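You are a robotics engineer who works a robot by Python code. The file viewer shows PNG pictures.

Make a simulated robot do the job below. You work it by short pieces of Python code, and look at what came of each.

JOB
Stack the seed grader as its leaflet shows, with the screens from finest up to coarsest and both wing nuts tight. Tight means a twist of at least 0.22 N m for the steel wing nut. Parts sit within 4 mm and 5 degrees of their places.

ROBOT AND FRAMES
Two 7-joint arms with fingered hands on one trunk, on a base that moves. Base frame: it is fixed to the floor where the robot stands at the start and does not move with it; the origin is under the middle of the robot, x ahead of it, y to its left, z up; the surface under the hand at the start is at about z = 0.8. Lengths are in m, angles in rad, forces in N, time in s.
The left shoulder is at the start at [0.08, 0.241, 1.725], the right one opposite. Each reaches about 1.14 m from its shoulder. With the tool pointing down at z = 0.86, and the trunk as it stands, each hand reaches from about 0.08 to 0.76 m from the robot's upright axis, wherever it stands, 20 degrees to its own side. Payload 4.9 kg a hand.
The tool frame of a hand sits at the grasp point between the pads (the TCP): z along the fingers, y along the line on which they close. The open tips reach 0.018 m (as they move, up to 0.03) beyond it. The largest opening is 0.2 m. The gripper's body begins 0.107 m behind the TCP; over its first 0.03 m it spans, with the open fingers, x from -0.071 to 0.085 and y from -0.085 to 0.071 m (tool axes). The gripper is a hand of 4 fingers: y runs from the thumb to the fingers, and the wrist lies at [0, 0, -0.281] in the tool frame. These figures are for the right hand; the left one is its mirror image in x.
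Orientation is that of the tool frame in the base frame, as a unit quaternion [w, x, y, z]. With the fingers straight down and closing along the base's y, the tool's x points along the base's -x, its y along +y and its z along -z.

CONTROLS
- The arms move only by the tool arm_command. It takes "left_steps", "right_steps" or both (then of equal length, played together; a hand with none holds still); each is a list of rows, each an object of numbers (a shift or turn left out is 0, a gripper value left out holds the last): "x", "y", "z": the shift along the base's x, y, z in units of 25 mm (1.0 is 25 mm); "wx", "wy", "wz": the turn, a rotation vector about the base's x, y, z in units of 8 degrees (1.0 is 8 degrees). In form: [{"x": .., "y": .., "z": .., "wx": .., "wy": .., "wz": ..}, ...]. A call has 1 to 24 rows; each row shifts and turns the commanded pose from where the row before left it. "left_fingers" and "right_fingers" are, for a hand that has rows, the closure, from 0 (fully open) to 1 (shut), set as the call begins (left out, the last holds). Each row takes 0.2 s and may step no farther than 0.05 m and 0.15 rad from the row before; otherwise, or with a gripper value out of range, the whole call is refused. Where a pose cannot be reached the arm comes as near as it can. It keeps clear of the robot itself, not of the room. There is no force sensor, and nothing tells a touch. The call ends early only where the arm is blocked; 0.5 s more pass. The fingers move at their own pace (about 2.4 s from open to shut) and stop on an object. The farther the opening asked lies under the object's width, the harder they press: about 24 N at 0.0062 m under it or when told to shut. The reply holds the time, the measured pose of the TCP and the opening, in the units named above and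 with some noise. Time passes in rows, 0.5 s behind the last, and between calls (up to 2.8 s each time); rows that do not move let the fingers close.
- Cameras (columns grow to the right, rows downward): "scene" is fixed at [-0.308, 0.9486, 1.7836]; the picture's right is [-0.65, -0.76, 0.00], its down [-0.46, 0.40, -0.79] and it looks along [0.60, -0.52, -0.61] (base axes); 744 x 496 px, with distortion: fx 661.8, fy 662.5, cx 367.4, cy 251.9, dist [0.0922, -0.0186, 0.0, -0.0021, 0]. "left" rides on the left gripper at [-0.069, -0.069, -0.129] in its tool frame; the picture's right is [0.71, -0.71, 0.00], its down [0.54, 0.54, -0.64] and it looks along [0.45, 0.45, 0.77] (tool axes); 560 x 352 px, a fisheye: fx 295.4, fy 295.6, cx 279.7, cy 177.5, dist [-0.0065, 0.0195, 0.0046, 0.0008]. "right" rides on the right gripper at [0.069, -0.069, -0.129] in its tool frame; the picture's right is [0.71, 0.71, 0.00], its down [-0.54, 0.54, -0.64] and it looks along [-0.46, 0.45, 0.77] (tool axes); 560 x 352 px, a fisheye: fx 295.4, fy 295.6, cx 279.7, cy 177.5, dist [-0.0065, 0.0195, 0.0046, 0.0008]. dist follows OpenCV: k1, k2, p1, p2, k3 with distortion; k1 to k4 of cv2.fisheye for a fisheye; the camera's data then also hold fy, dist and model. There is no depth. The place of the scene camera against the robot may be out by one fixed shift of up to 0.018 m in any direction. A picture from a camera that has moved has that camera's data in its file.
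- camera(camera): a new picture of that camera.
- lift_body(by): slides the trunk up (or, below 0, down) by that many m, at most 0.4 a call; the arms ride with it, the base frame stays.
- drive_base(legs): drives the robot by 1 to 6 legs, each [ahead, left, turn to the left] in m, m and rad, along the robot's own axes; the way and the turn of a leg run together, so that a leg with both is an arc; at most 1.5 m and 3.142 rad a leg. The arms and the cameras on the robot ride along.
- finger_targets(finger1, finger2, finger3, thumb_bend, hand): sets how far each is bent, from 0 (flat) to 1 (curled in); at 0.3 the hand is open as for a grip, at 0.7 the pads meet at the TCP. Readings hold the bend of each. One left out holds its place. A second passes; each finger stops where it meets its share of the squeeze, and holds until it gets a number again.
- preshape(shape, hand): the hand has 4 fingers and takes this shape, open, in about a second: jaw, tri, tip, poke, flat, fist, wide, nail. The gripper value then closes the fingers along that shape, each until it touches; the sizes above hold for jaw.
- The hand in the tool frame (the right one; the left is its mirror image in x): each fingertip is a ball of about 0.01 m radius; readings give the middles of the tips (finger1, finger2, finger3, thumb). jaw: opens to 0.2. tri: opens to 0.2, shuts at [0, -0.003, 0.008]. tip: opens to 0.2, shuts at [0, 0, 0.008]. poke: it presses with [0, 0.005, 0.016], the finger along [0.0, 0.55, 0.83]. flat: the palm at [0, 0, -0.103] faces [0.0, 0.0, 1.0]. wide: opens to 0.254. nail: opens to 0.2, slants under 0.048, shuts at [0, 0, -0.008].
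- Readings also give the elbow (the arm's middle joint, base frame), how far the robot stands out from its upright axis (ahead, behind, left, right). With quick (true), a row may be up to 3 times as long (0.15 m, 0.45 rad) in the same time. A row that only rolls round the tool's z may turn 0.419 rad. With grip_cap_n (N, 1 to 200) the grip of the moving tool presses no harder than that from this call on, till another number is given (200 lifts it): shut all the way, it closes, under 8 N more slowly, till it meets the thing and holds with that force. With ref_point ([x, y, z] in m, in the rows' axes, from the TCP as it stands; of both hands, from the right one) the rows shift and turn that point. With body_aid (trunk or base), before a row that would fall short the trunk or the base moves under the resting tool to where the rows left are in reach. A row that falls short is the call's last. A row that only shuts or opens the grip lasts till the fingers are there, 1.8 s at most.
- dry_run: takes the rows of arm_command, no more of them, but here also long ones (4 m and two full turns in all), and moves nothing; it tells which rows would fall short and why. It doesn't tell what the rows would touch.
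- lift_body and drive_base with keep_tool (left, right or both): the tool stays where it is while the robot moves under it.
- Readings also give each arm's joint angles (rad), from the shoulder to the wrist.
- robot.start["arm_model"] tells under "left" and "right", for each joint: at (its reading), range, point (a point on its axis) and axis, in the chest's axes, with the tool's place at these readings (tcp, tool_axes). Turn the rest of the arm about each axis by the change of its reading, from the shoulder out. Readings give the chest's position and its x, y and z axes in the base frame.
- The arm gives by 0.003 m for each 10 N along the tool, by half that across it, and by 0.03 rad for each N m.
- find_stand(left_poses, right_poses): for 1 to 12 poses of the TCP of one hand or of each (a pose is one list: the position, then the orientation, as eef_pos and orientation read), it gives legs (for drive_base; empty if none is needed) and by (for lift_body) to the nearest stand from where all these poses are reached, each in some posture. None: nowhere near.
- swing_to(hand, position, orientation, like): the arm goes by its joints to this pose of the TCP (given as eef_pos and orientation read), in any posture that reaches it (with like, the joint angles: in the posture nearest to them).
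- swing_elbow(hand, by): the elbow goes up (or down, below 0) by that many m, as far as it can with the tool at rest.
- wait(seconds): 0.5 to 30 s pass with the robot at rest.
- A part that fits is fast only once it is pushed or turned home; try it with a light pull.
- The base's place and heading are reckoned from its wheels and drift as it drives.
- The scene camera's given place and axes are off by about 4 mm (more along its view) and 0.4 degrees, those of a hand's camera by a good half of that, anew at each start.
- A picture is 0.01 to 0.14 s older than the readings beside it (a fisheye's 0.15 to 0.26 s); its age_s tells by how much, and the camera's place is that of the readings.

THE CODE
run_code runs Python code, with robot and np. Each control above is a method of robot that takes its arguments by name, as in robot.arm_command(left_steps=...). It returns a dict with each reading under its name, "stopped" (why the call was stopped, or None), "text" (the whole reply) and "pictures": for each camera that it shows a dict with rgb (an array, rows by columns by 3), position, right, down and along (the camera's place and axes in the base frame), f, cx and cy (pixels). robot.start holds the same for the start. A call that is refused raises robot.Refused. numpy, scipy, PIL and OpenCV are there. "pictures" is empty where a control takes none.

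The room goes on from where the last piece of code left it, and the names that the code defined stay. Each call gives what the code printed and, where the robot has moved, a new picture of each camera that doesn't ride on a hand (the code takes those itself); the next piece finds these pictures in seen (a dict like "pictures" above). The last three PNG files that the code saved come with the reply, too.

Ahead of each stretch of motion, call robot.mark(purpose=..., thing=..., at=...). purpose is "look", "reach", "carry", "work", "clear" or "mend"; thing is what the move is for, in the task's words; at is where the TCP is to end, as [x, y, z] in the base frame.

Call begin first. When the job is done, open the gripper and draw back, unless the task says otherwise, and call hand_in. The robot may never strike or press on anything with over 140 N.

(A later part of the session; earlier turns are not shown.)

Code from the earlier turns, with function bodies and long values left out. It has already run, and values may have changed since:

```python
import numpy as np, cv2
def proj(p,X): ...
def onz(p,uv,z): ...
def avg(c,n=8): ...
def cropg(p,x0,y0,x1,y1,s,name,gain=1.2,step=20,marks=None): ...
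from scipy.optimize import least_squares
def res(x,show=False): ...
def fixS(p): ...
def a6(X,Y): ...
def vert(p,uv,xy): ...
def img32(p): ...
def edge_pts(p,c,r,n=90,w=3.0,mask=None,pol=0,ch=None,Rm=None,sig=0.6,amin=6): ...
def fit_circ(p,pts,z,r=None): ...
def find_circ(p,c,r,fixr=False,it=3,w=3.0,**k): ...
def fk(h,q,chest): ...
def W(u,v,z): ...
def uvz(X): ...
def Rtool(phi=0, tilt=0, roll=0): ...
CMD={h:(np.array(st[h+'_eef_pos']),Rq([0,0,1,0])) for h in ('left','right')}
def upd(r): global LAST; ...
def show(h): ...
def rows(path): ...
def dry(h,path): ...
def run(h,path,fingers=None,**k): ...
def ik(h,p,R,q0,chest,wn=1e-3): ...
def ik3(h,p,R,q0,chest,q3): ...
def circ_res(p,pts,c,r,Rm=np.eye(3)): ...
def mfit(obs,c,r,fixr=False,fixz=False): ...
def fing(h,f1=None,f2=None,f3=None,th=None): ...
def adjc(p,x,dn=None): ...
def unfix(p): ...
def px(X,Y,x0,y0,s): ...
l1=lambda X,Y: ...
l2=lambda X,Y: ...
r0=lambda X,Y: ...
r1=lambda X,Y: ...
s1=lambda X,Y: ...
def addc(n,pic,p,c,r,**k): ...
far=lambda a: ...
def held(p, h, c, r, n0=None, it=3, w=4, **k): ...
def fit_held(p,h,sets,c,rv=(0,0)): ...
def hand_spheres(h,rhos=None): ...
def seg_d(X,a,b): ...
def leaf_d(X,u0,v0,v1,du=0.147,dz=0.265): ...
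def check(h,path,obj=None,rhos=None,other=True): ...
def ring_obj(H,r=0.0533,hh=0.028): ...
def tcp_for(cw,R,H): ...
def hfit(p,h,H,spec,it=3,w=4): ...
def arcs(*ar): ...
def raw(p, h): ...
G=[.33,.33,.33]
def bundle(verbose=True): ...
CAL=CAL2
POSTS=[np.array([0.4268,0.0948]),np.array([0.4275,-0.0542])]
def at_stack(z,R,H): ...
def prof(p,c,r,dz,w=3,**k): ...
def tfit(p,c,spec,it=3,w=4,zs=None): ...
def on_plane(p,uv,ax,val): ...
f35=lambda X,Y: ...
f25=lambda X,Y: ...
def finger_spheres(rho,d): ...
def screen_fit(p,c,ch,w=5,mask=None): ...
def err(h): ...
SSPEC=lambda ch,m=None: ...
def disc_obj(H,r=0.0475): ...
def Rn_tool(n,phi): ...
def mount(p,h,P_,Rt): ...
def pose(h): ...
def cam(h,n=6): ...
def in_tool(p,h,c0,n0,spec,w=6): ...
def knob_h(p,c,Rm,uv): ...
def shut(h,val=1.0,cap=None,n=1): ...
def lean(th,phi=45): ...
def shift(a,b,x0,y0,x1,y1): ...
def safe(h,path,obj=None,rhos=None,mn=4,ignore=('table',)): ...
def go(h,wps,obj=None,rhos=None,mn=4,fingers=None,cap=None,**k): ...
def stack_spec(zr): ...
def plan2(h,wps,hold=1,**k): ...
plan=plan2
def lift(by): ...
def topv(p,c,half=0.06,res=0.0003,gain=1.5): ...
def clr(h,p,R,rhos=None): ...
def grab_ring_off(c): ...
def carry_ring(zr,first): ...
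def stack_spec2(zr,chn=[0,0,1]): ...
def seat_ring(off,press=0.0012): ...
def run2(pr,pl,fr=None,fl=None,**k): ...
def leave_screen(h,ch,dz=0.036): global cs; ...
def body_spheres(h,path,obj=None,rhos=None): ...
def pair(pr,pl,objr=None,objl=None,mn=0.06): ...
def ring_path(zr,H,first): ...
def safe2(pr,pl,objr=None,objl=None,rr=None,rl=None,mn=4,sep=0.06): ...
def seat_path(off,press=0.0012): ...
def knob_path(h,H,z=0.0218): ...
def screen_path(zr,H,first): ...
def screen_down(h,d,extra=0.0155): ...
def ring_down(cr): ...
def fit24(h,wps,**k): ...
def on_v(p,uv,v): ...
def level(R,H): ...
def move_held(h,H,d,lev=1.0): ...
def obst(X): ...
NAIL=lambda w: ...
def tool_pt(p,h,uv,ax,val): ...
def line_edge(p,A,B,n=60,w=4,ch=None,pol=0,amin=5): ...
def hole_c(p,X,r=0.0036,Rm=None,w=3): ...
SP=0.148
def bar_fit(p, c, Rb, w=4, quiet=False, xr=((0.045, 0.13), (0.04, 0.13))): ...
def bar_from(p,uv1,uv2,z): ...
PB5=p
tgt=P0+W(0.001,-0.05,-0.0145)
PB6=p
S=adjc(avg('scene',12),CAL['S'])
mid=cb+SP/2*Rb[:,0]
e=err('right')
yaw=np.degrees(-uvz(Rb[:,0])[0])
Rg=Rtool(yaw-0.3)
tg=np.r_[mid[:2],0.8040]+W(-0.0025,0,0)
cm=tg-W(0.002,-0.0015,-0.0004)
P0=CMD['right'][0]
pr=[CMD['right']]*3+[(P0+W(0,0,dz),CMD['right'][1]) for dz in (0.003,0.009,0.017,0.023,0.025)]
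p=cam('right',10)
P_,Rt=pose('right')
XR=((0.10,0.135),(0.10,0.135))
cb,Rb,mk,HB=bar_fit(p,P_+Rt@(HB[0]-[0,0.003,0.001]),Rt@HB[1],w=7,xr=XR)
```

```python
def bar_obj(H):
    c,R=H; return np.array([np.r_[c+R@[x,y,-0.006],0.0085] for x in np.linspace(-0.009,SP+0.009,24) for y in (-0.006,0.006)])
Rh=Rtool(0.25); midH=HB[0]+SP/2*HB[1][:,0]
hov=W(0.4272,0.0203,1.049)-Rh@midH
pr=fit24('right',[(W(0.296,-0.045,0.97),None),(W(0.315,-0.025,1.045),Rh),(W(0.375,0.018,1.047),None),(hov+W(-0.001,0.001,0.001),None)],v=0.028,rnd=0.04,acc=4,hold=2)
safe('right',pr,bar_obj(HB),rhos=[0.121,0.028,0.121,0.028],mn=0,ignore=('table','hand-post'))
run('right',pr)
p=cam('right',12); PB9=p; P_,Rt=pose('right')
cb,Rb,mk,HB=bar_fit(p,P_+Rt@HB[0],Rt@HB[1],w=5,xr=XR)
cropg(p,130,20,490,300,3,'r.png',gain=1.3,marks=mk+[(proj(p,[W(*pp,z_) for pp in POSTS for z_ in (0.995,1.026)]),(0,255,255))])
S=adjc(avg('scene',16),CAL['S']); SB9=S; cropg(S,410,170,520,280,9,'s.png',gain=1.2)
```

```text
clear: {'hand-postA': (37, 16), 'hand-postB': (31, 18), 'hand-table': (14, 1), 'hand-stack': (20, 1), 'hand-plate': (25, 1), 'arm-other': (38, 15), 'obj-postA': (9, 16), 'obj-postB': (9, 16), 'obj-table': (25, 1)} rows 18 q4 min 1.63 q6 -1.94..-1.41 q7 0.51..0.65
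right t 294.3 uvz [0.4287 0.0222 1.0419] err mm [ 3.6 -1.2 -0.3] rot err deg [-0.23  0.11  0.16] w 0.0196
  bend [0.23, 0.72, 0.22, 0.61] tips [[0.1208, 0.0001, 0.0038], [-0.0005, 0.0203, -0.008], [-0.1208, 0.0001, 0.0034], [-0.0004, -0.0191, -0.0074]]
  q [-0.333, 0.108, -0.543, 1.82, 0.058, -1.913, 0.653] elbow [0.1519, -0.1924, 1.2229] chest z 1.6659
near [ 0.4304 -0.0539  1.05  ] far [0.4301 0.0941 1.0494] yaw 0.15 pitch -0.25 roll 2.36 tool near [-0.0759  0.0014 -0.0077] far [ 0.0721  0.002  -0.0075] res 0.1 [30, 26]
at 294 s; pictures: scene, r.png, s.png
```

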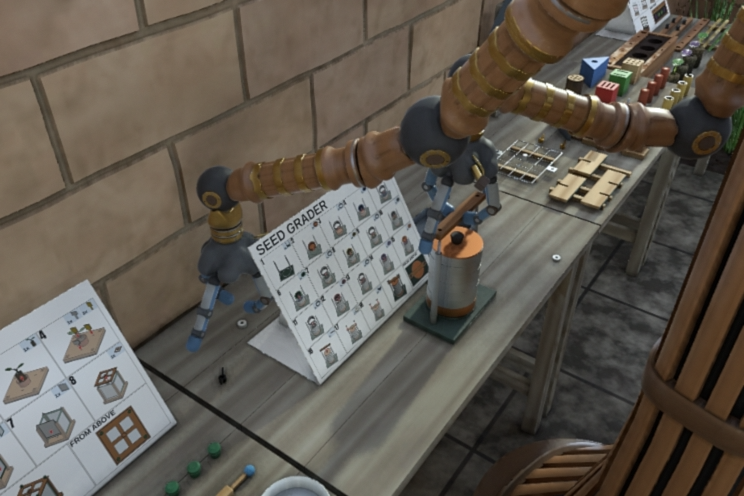

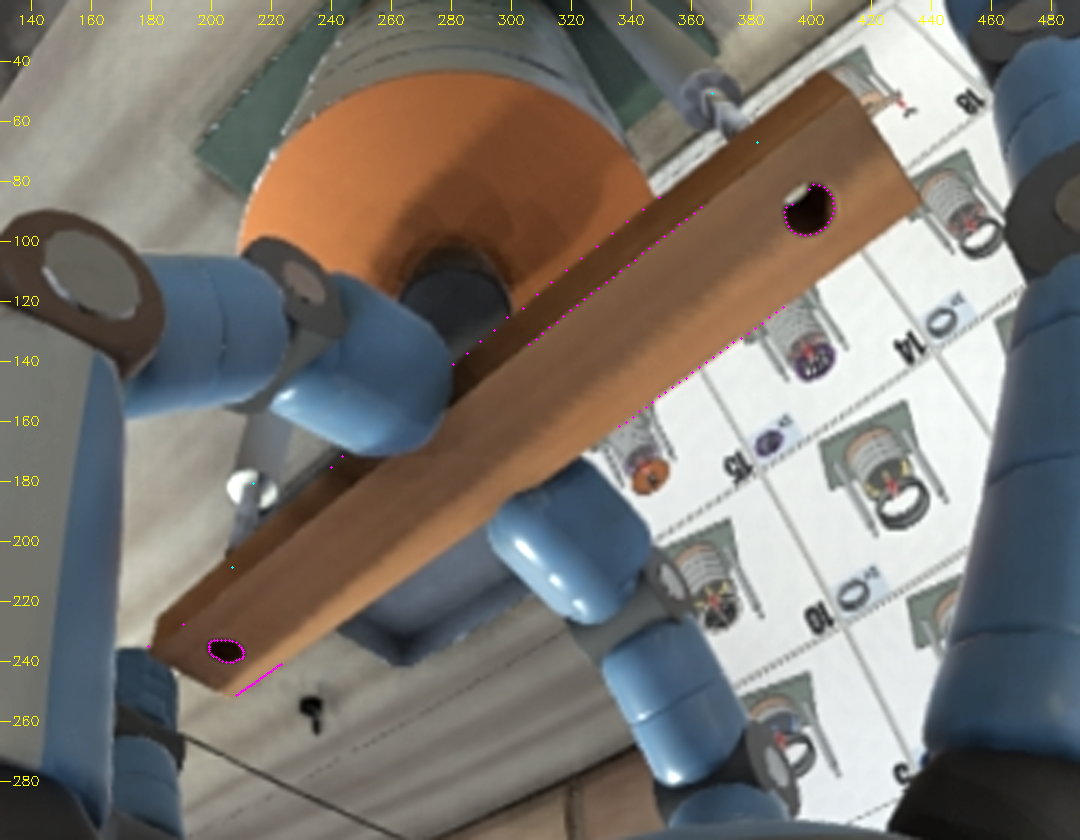

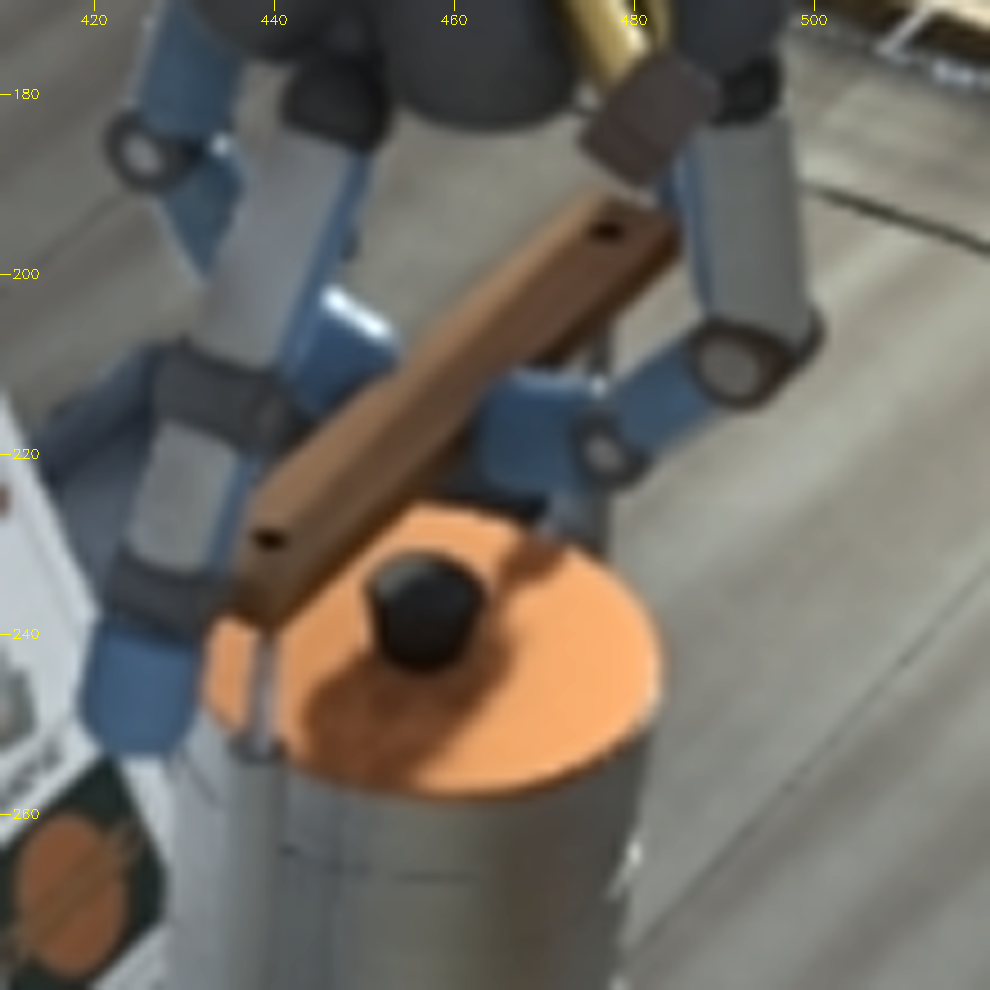

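```python
cropg(PB9,345,30,395,80,16,'l.png',gain=1.6,step=10); cropg(PB9,192,162,242,212,16,'r.png',gain=1.3,step=10)
```

```text
at 294 s; pictures: l.png, r.png
```

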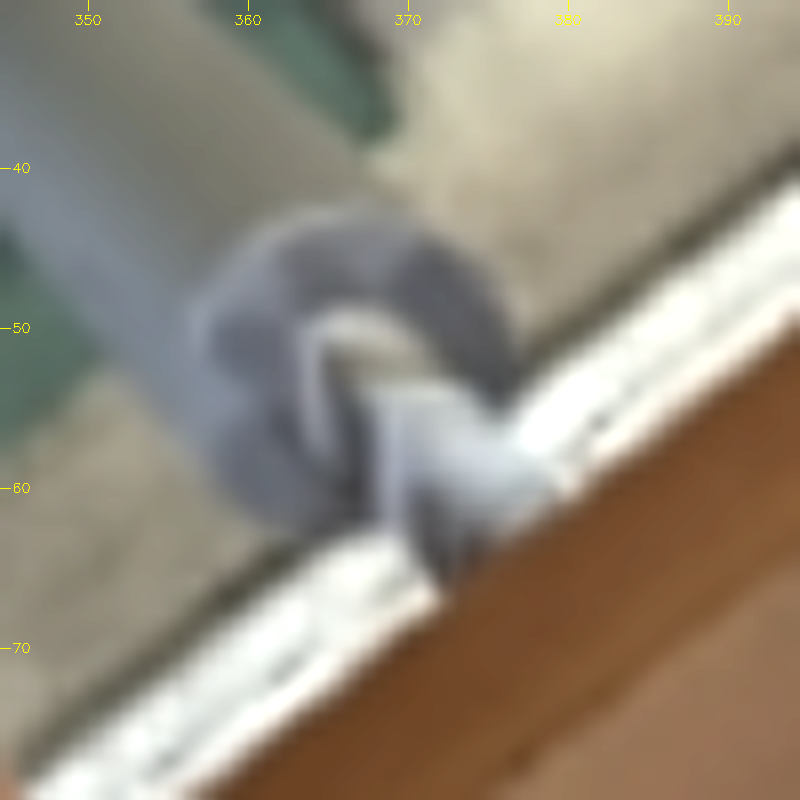

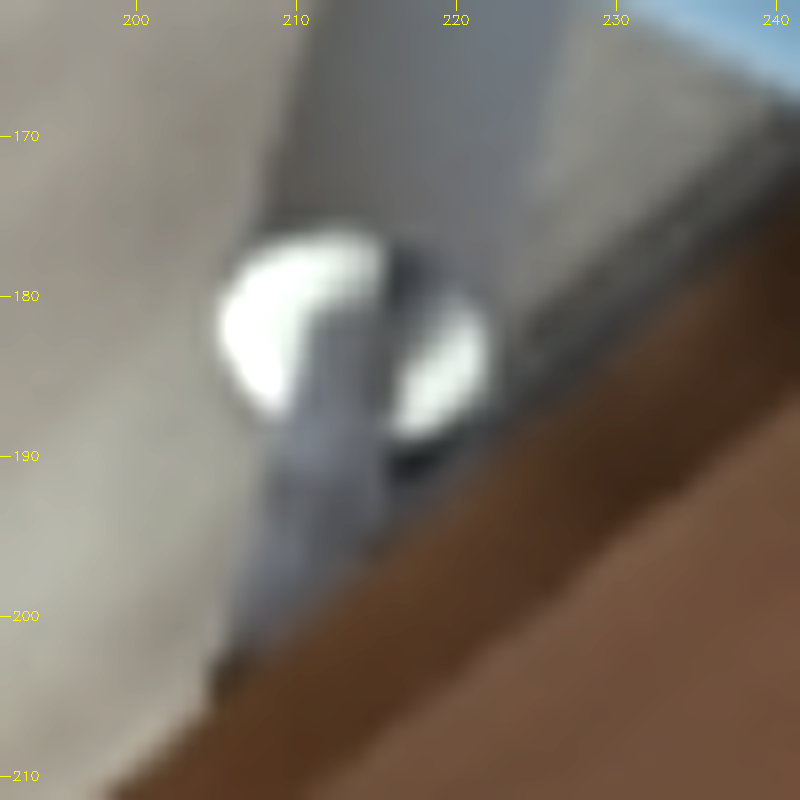

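```python
sA=px(352,370,345,30,16); sB=px(353,336,192,162,16)
for z_ in (0.993,0.995,0.997):
    a=onz(PB9,np.array([sA]),z_); b=onz(PB9,np.array([sB]),z_); print(z_,uvz(a).round(4),uvz(b).round(4),round(np.linalg.norm(a-b),4))
# scene cross-check, sideways in the picture
for nm,XY,X in (('holeA',(269,540),cb+SP*Rb[:,0]),('holeB',(606,230),cb)): print(nm,np.round(px(*XY,410,170,9),2),proj(SB9,X).round(2))
cropg(SB9,428,222,452,262,22,'s.png',gain=1.3,step=10,marks=[proj(SB9,[np.r_[onz(PB9,np.array([sA]),0.995)[:2],z_] for z_ in np.arange(0.995,1.052,0.005)])])
print(uvz(cb),uvz(cb+SP*Rb[:,0]))
```

```text
0.993 [0.4284 0.0939 0.993 ] [ 0.4291 -0.0576  0.993 ] 0.1515
0.995 [0.4276 0.0938 0.995 ] [ 0.4283 -0.0559  0.995 ] 0.1497
0.997 [0.4268 0.0938 0.997 ] [ 0.4275 -0.0543  0.997 ] 0.148
holeA [439.44 229.56] [[438.56 229.76]]
holeB [476.89 195.11] [[476.8  194.77]]
[ 0.43043982 -0.05385422  1.05002156] [0.43005546 0.09414392 1.04938822]
at 294 s; pictures: s.png
```

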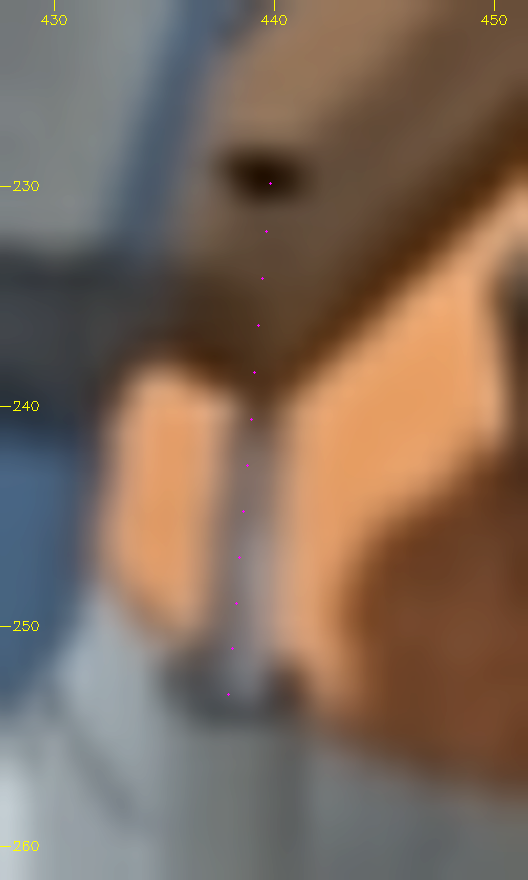

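```python
def studs(p,w=2.5):
    out=[]; mk=[]
    for X,msk in ((STUD[0],arcs((-180,180))),(STUD[1],arcs((-180,180)))):
        X=np.array(X)
        for i in range(3):
            pts=edge_pts(p,X,0.0069,n=48,w=w if i==0 else 1.3,pol=0,amin=8,mask=msk)
            so=least_squares(lambda x:circ_res(p,pts,X+[x[0],x[1],0],0.0069),[0,0],loss='cauchy',f_scale=.3,x_scale=.001); X=X+[*so.x,0]
        out.append(X); mk.append(pts)
    print('studs A',uvz(out[0]).round(4),'B',uvz(out[1]).round(4),'spacing %.4f'%np.linalg.norm(out[0]-out[1])); return out,mk
STUD=[W(0.4268,0.0938,0.997),W(0.4275,-0.0543,0.997)]
_=studs(PB9)
run('right',plan('right',[(CMD['right'][0]+W(-0.0031,-0.0003,-0.006),Rtool(0.33))],n=3,acc=2,hold=1))
p=cam('right',12); PB10=p; P_,Rt=pose('right')
cb,Rb,mk,HB=bar_fit(p,P_+Rt@HB[0],Rt@HB[1],w=3,xr=XR)
(sa,sb),mk2=studs(p)
print('offset A',uvz(sa-cb-SP*Rb[:,0]).round(4),'B',uvz(sb-cb).round(4))
cropg(p,170,30,450,270,4,'r.png',gain=1.3,marks=mk+[(m,(0,255,255)) for m in mk2])
```

```text
studs A [0.4269 0.0932 0.997 ] B [ 0.4278 -0.0546  0.997 ] spacing 0.1478
right t 295.4 uvz [0.4241 0.0231 1.035 ] err mm [ 2.1  0.  -1.2] rot err deg [-0.23  0.11  0.08] w 0.0192
  bend [0.23, 0.71, 0.22, 0.61] tips [[0.1208, 0.0001, 0.0038], [-0.0005, 0.0203, -0.008], [-0.1208, 0.0001, 0.0034], [-0.0004, -0.0191, -0.0074]]
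  q [-0.335, 0.099, -0.545, 1.815, 0.051, -1.899, 0.653] elbow [0.1466, -0.1981, 1.2228] chest z 1.6659
near [ 0.4264 -0.0536  1.0439] far [0.4253 0.0944 1.0442] yaw 0.39 pitch 0.15 roll 2.92 tool near [-0.0759  0.0012 -0.0075] far [ 0.0721  0.0014 -0.0082] res 0.11 [30, 25]
studs A [0.4264 0.0944 0.997 ] B [ 0.4278 -0.0539  0.997 ] spacing 0.1482
offset A [ 0.001   0.     -0.0472] B [ 0.0014 -0.0002 -0.0469]
at 295 s; pictures: scene, r.png
```

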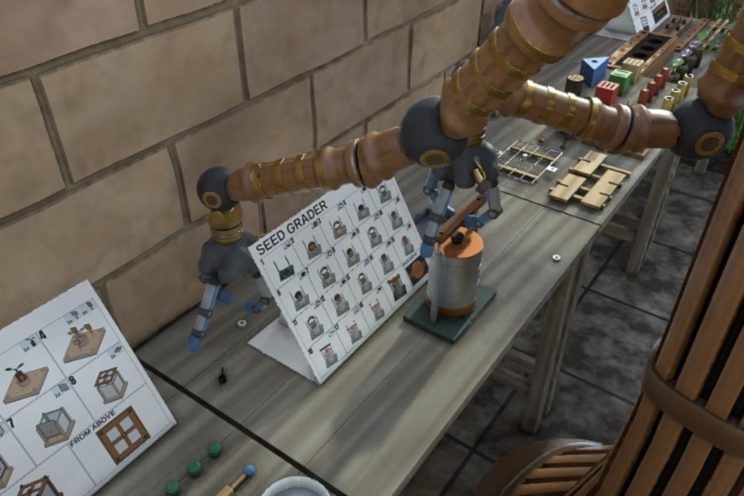

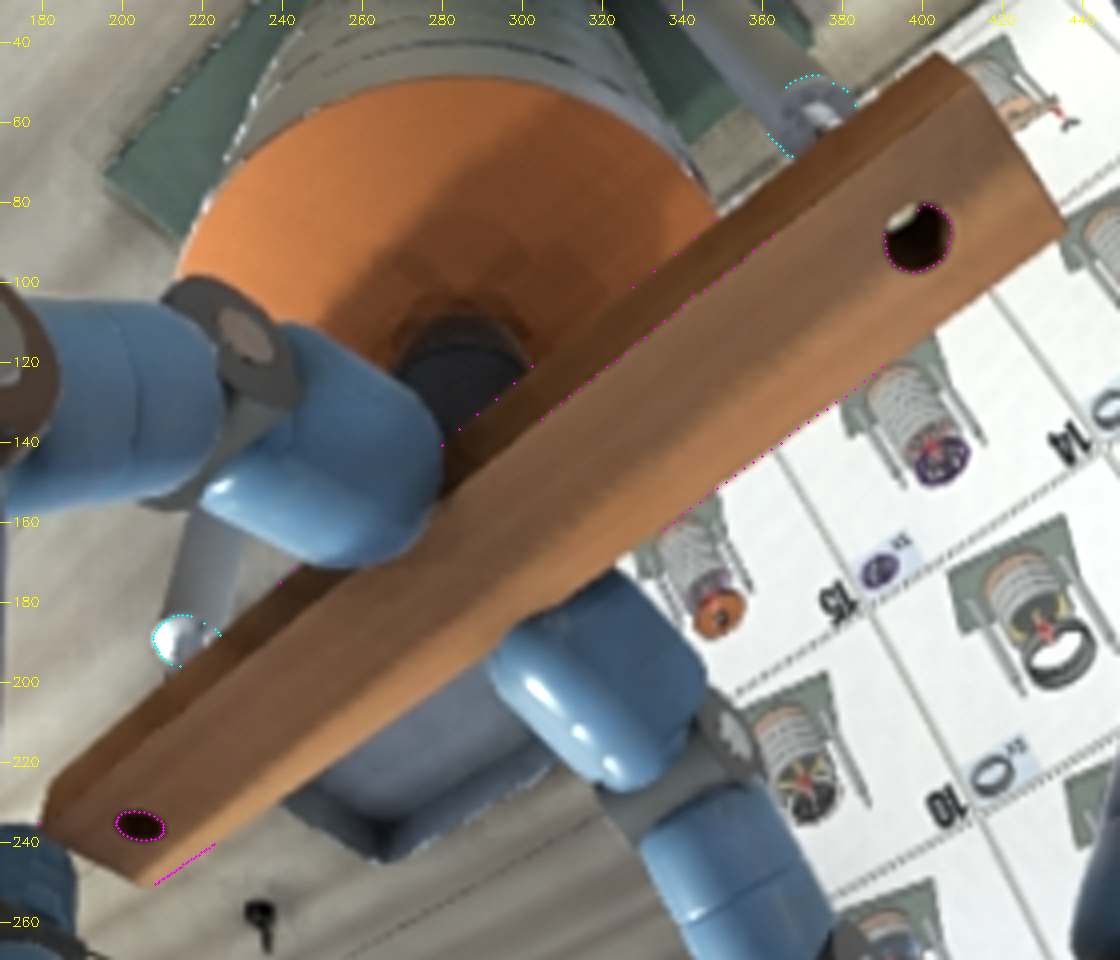

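```python
P0=CMD['right'][0]; R_=Rtool(0.40); lat=W(0.0013,-0.0001,0)
run('right',plan('right',[(P0+lat+[0,0,-0.002],R_),(P0+lat+[0,0,-0.012],None)],v=0.003,rnd=0.001,acc=2,hold=1))
p=cam('right',12); PB11=p; P_,Rt=pose('right')
cb,Rb,mk,HB=bar_fit(p,P_+Rt@HB[0],Rt@HB[1],w=5,xr=XR)
cropg(p,170,30,450,270,4,'r.png',gain=1.3,marks=mk)
```

```text
right t 296.9 uvz [0.4249 0.0229 1.023 ] err mm [ 1.5 -0.2 -1.2] rot err deg [-0.23  0.11  0.01] w 0.0191
  bend [0.23, 0.72, 0.22, 0.61] tips [[0.1208, 0.0001, 0.0038], [0.0004, 0.021, -0.0076], [-0.1208, 0.0001, 0.0034], [0.0001, -0.0201, -0.0081]]
  q [-0.333, 0.096, -0.543, 1.791, 0.049, -1.871, 0.649] elbow [0.1471, -0.1931, 1.2219] chest z 1.6659
near [ 0.4273 -0.0534  1.0311] far [0.4262 0.0946 1.0319] yaw 0.42 pitch 0.35 roll 3.34 tool near [-0.076   0.0011 -0.0075] far [ 0.072   0.0011 -0.0088] res 0.1 [30, 30]
at 297 s; pictures: scene, r.png
```

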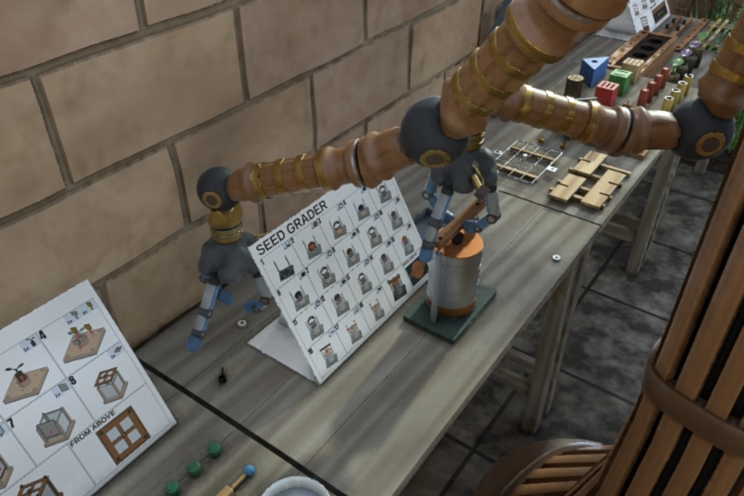

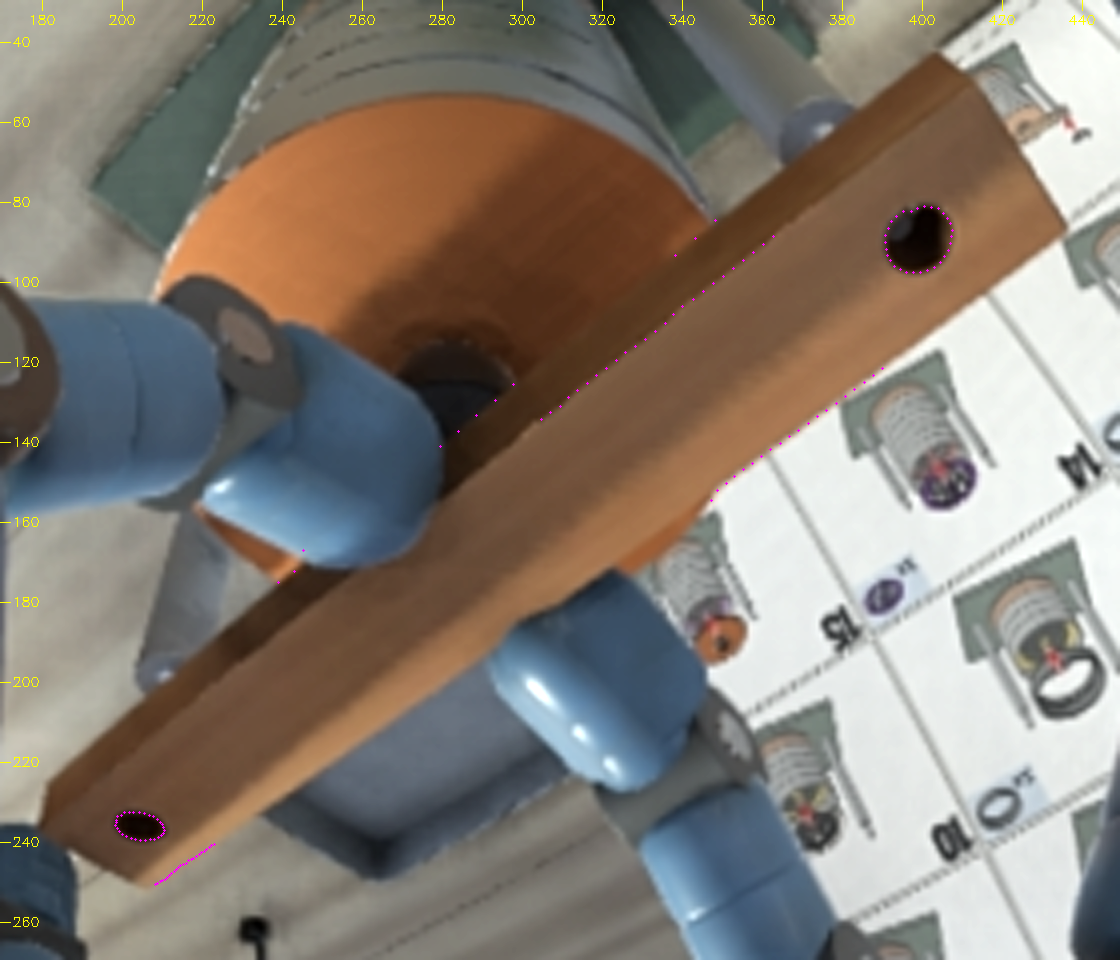

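```python
run('right',plan('right',[(CMD['right'][0]+W(0.0003,0,-0.0218),None)],v=0.006,acc=2,hold=1))
p=cam('right',12); PB12=p; P_,Rt=pose('right')
cropg(p,170,30,450,270,4,'r.png',gain=1.3)
S=adjc(avg('scene',16),CAL['S']); cropg(S,410,190,520,290,9,'s.png',gain=1.2)
cb,Rb,mk,HB2=bar_fit(p,P_+Rt@HB[0],Rt@HB[1],w=3,xr=XR)
```

```text
right t 298.4 uvz [0.4263 0.0233 1.0009] err mm [ 2.7  0.3 -1.5] rot err deg [-0.23  0.11  0.01] w 0.0191
  bend [0.23, 0.72, 0.22, 0.61] tips [[0.1208, 0.0001, 0.0038], [0.0004, 0.021, -0.0076], [-0.1208, 0.0001, 0.0034], [0.0001, -0.0201, -0.0081]]
  q [-0.333, 0.087, -0.541, 1.744, 0.044, -1.819, 0.644] elbow [0.1411, -0.1948, 1.2229] chest z 1.6659
near [ 0.4267 -0.0524  1.0093] far [0.4282 0.0956 1.0072] yaw -0.59 pitch -0.82 roll -1.27 tool near [-0.0754  0.0001 -0.0075] far [ 0.0725  0.0027 -0.0057] res 0.11 [18, 18]
at 298 s; pictures: scene, r.png, s.png
```

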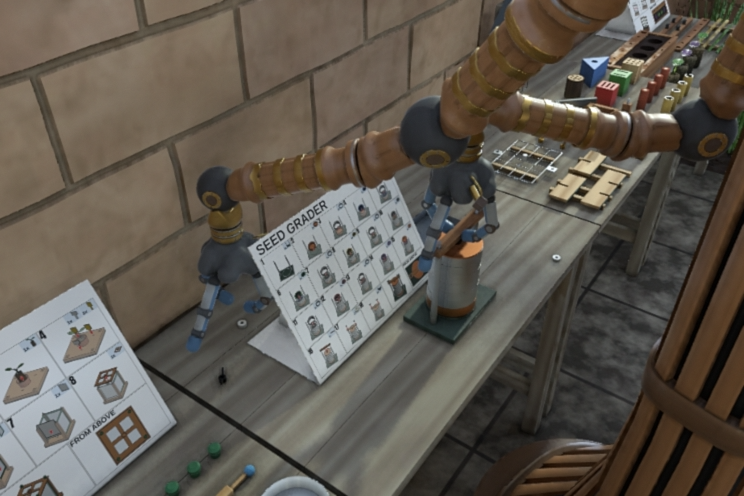

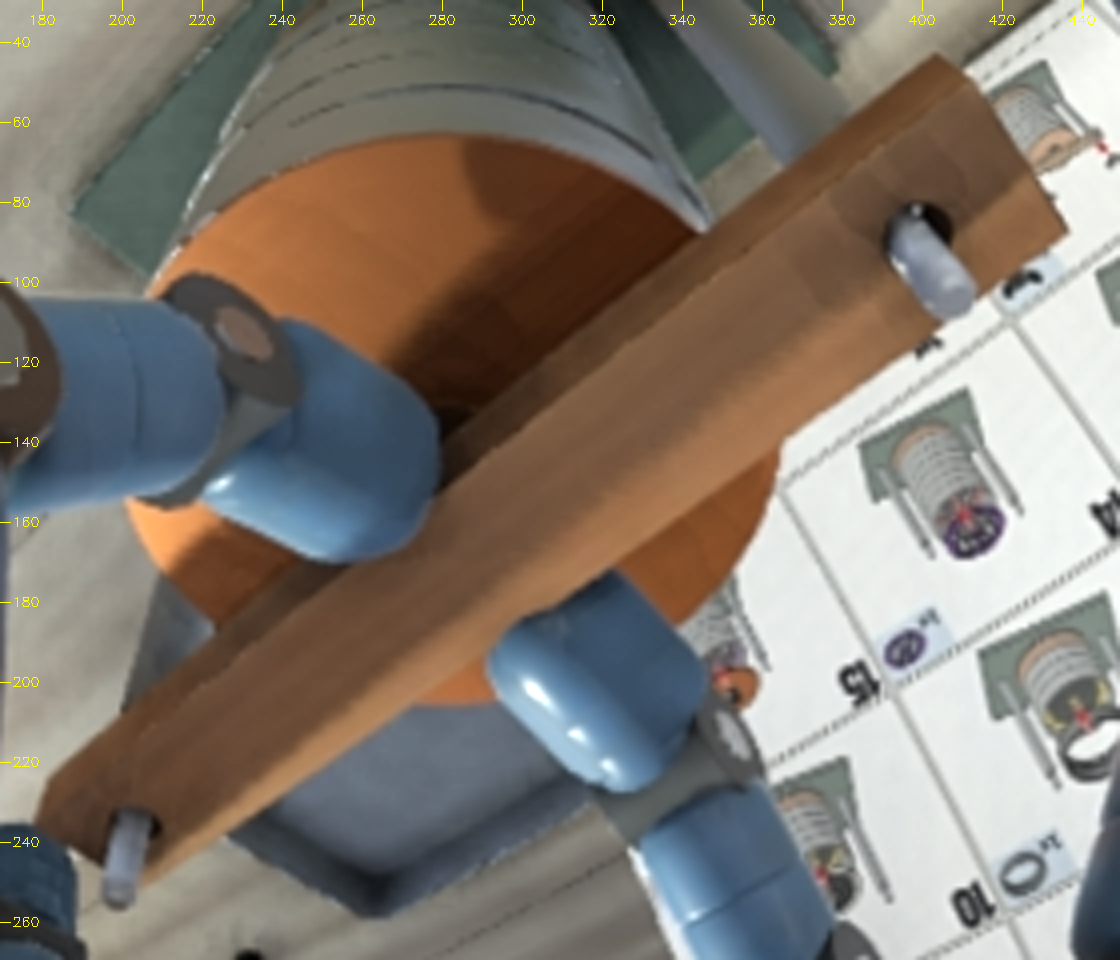

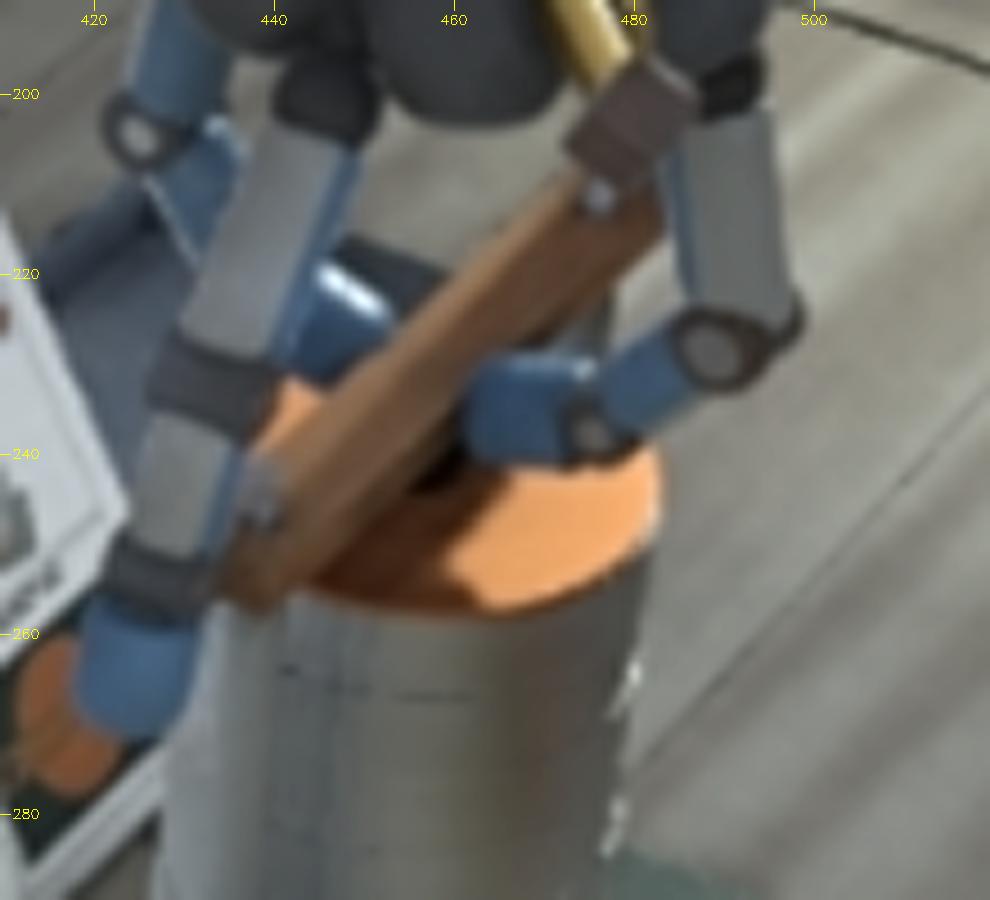

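```python
up=CMD['right'][0]+W(0,0,0.042)
robot.mark(purpose='clear',thing='wooden bar',at=[float(x) for x in up])
path=[CMD['right']]*3+plan('right',[(up,None)],v=0.016,acc=2)[1:]
run('right',path,fingers=1-0.038/0.2)
p=cam('right',14); PB13=p
cropg(p,170,10,450,250,4,'r.png',gain=1.3)
cropg(p,350,35,410,95,14,'l.png',gain=1.5,step=10); cropg(p,185,165,245,225,14,'t.png',gain=1.5,step=10)
```

```text
right t 300.9 uvz [0.4261 0.0234 1.0428] err mm [ 2.5  0.4 -1.6] rot err deg [-0.23  0.11  0.01] w 0.038
  bend [0.0, 0.68, 0.0, 0.57] tips [[0.1463, 0.0001, -0.0128], [-0.0003, 0.029, -0.0079], [-0.1439, -0.0001, -0.0122], [0.0003, -0.0292, -0.0071]]
  q [-0.34, 0.11, -0.541, 1.822, 0.056, -1.915, 0.656] elbow [0.1512, -0.1955, 1.2248] chest z 1.6659
at 301 s; pictures: scene, r.png, l.png, t.png
```

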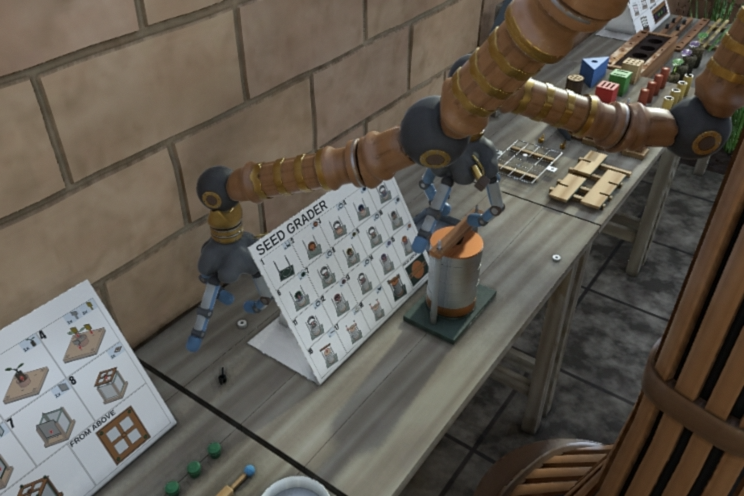

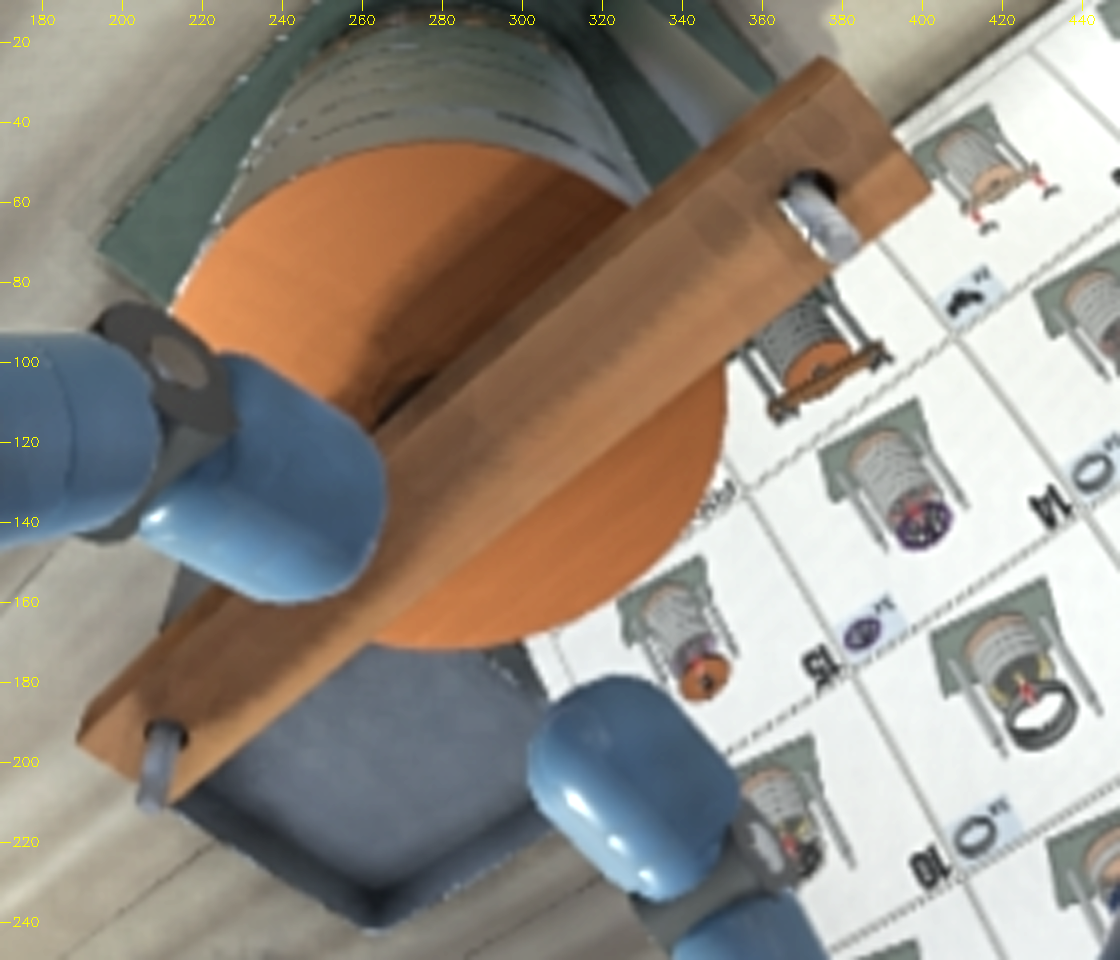

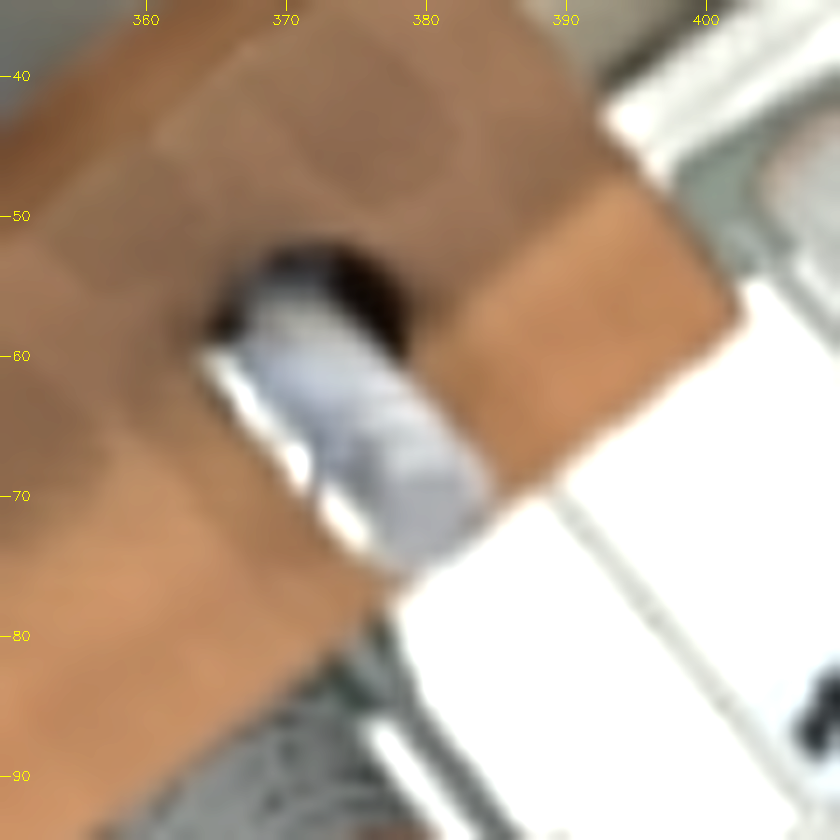

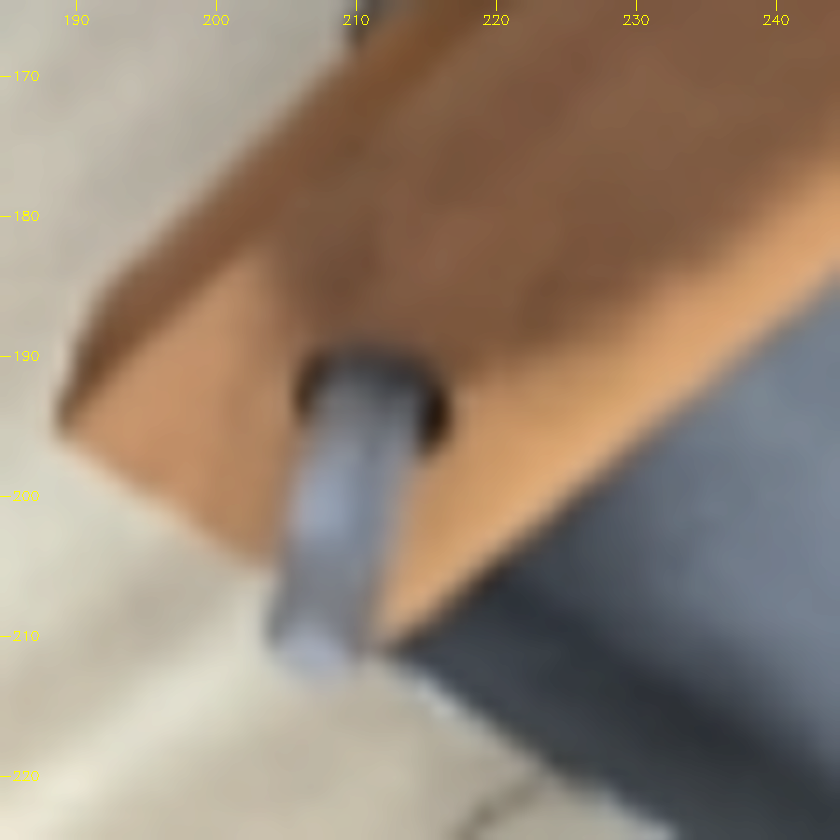

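```python
tA=vert(PB13,np.array([px(430,513,350,35,14)]),W(0.4268,0.094,0)); tB=vert(PB13,np.array([px(315,655,185,165,14)]),W(0.4277,-0.0542,0)); print('stud tips',uvz(tA).round(4),uvz(tB).round(4))
hA=onz(PB13,np.array([px(309,337,350,35,14)]),1.009); hB=onz(PB13,np.array([px(373,405,185,165,14)]),1.009); print('holes',uvz(hA).round(4),uvz(hB).round(4),np.linalg.norm(hA-hB))
def washer(p,h,X,z=None,w=3):
    X=np.array(X,float)
    for i in range(3):
        pts=edge_pts(p,X,0.009,n=72,w=w if i==0 else 1.5,ch=G,pol=-1,amin=8); pin=edge_pts(p,X,0.0034,n=30,w=min(w,2) if i==0 else 1.2,ch=G,pol=1,amin=8)
        so=least_squares(lambda x:np.r_[circ_res(p,pts,x,0.009),circ_res(p,pin,x,0.0034) if len(pin) else [],[] if z is None else [(x[2]-z)/0.0001]],X,loss='cauchy',f_scale=.3,x_scale=.001); X=so.x
    P_,Rt=pose(h); print('washer',uvz(X).round(4),'in tool',((X-P_)@Rt).round(4),len(pts),len(pin),np.median(np.abs(so.fun)).round(2)); return X,[pts,pin]
q=cam('left',10); cW1,mk=washer(q,'left',W(0.7535,0.328,0.807),z=0.807)
cW2=W(0.3112,-0.2735,0.807)
z=CMD['right'][0][2]
pr=fit24('right',[(W(0.36,0.0,z+0.003),Rtool()),(W(0.305,-0.13,1.0),None),(W(0.306,-0.255,0.89),None),(cW2+W(-0.002,0.0005,0.024),None)],v=0.038,rnd=0.06,acc=3,hold=2)
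e=err('left')
pl=plan('left',[(cW1+[0,0,0.016]-e,None)],v=0.008,acc=3); pl=[pl[0]]*(len(pr)-len(pl)-2)+pl
safe2(pr,pl,rr=NAIL(0.03),rl=NAIL(0.03),sep=0.02)
robot.mark(purpose='reach',thing='washers',at=[float(x) for x in cW2])
run2(pr,pl,fr=1-0.029/0.2)
p=cam('right',10); cW2,mk2=washer(p,'right',cW2,z=0.807,w=5); cropg(p,210,80,350,220,6,'r.png',gain=1.2,marks=mk2)
q=cam('left',10); cW1,mk=washer(q,'left',cW1,z=0.807); cropg(q,210,80,350,220,6,'l.png',gain=1.5,marks=mk)
_=washer(p,'right',cW2); _=washer(q,'left',cW1)
```

```text
stud tips [0.4268 0.094  1.0276] [ 0.4272 -0.0544  1.0281]
holes [0.4262 0.095  1.009 ] [ 0.4272 -0.0547  1.009 ] 0.1497224461417242
washer [0.7539 0.3287 0.807 ] in tool [0.0018 0.0006 0.0523] 71 30 0.1
right clear: {'hand-postB': (30, 5), 'hand-table': (12, 16), 'hand-stack': (32, 1)} rows 16 q4 min 1.73 q6 -1.94..-1.37 q7 -0.33..0.65
left clear: {'hand-table': (0, 14), 'hand-prop': (10, 14), 'arm-leaflet': (23, 14), } rows 14 q4 min 0.64 q6 -1.25..-1.11 q7 -0.26..-0.23
between arms min 0.037 at row 0 of 16
every row is in reach
left fingertips at the last pose, as now bent (base frame): [[0.715, 0.359, 0.836], [0.679, 0.503,
right t 304.5 uvz [ 0.312  -0.2739  0.8281] err mm [ 2.8 -0.9 -2.9] rot err deg [-0.05  0.25 -0.  ] w 0.0291
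  bend [0.0, 0.7, 0.0, 0.59] tips [[0.1463, 0.0001, -0.0128], [-0.0001, 0.0246, -0.0078], [-0.146, -0.0002, -0.0133], [0.0001, -0.024, -0.0071]]
  q [-0.154, -0.34, -0.005, 1.723, -0.003, -1.382, -0.073] elbow [-0.0305, -0.2578, 1.2293] chest z 1.6645
left t 304.5 uvz [0.7533 0.327  0.8213] err mm [-1.4 -2.9  1.6] rot err deg [ 0.    0.16 -0.24] w 0.0292
  bend [0.0, 0.7, 0.0, 0.59] tips [[-0.1464, -0.0003, -0.0136], [-0.0004, 0.0235, -0.0083], [0.1444, 0.0008, -0.0108], [-0.0004, -0.0237, -0.0084]]
  q [0.084, 0.611, 0.887, 0.66, -0.511, -1.131, -0.232] elbow [0.3527, 0.2977, 1.3122] chest z 1.6645
washer [ 0.3128 -0.2742  0.807 ] in tool [-0.0009  0.0008  0.0228] 60 30 0.2
washer [0.7537 0.3276 0.807 ] in tool [0.0002 0.0005 0.0154] 67 30 0.11
washer [ 0.3134 -0.2747  0.8058] in tool [-0.0014  0.0014  0.024 ] 60 30 0.11
washer [0.7536 0.3275 0.8072] in tool [0.0001 0.0004 0.0152] 67 30 0.1
at 304 s; pictures: scene, r.png, l.png
```

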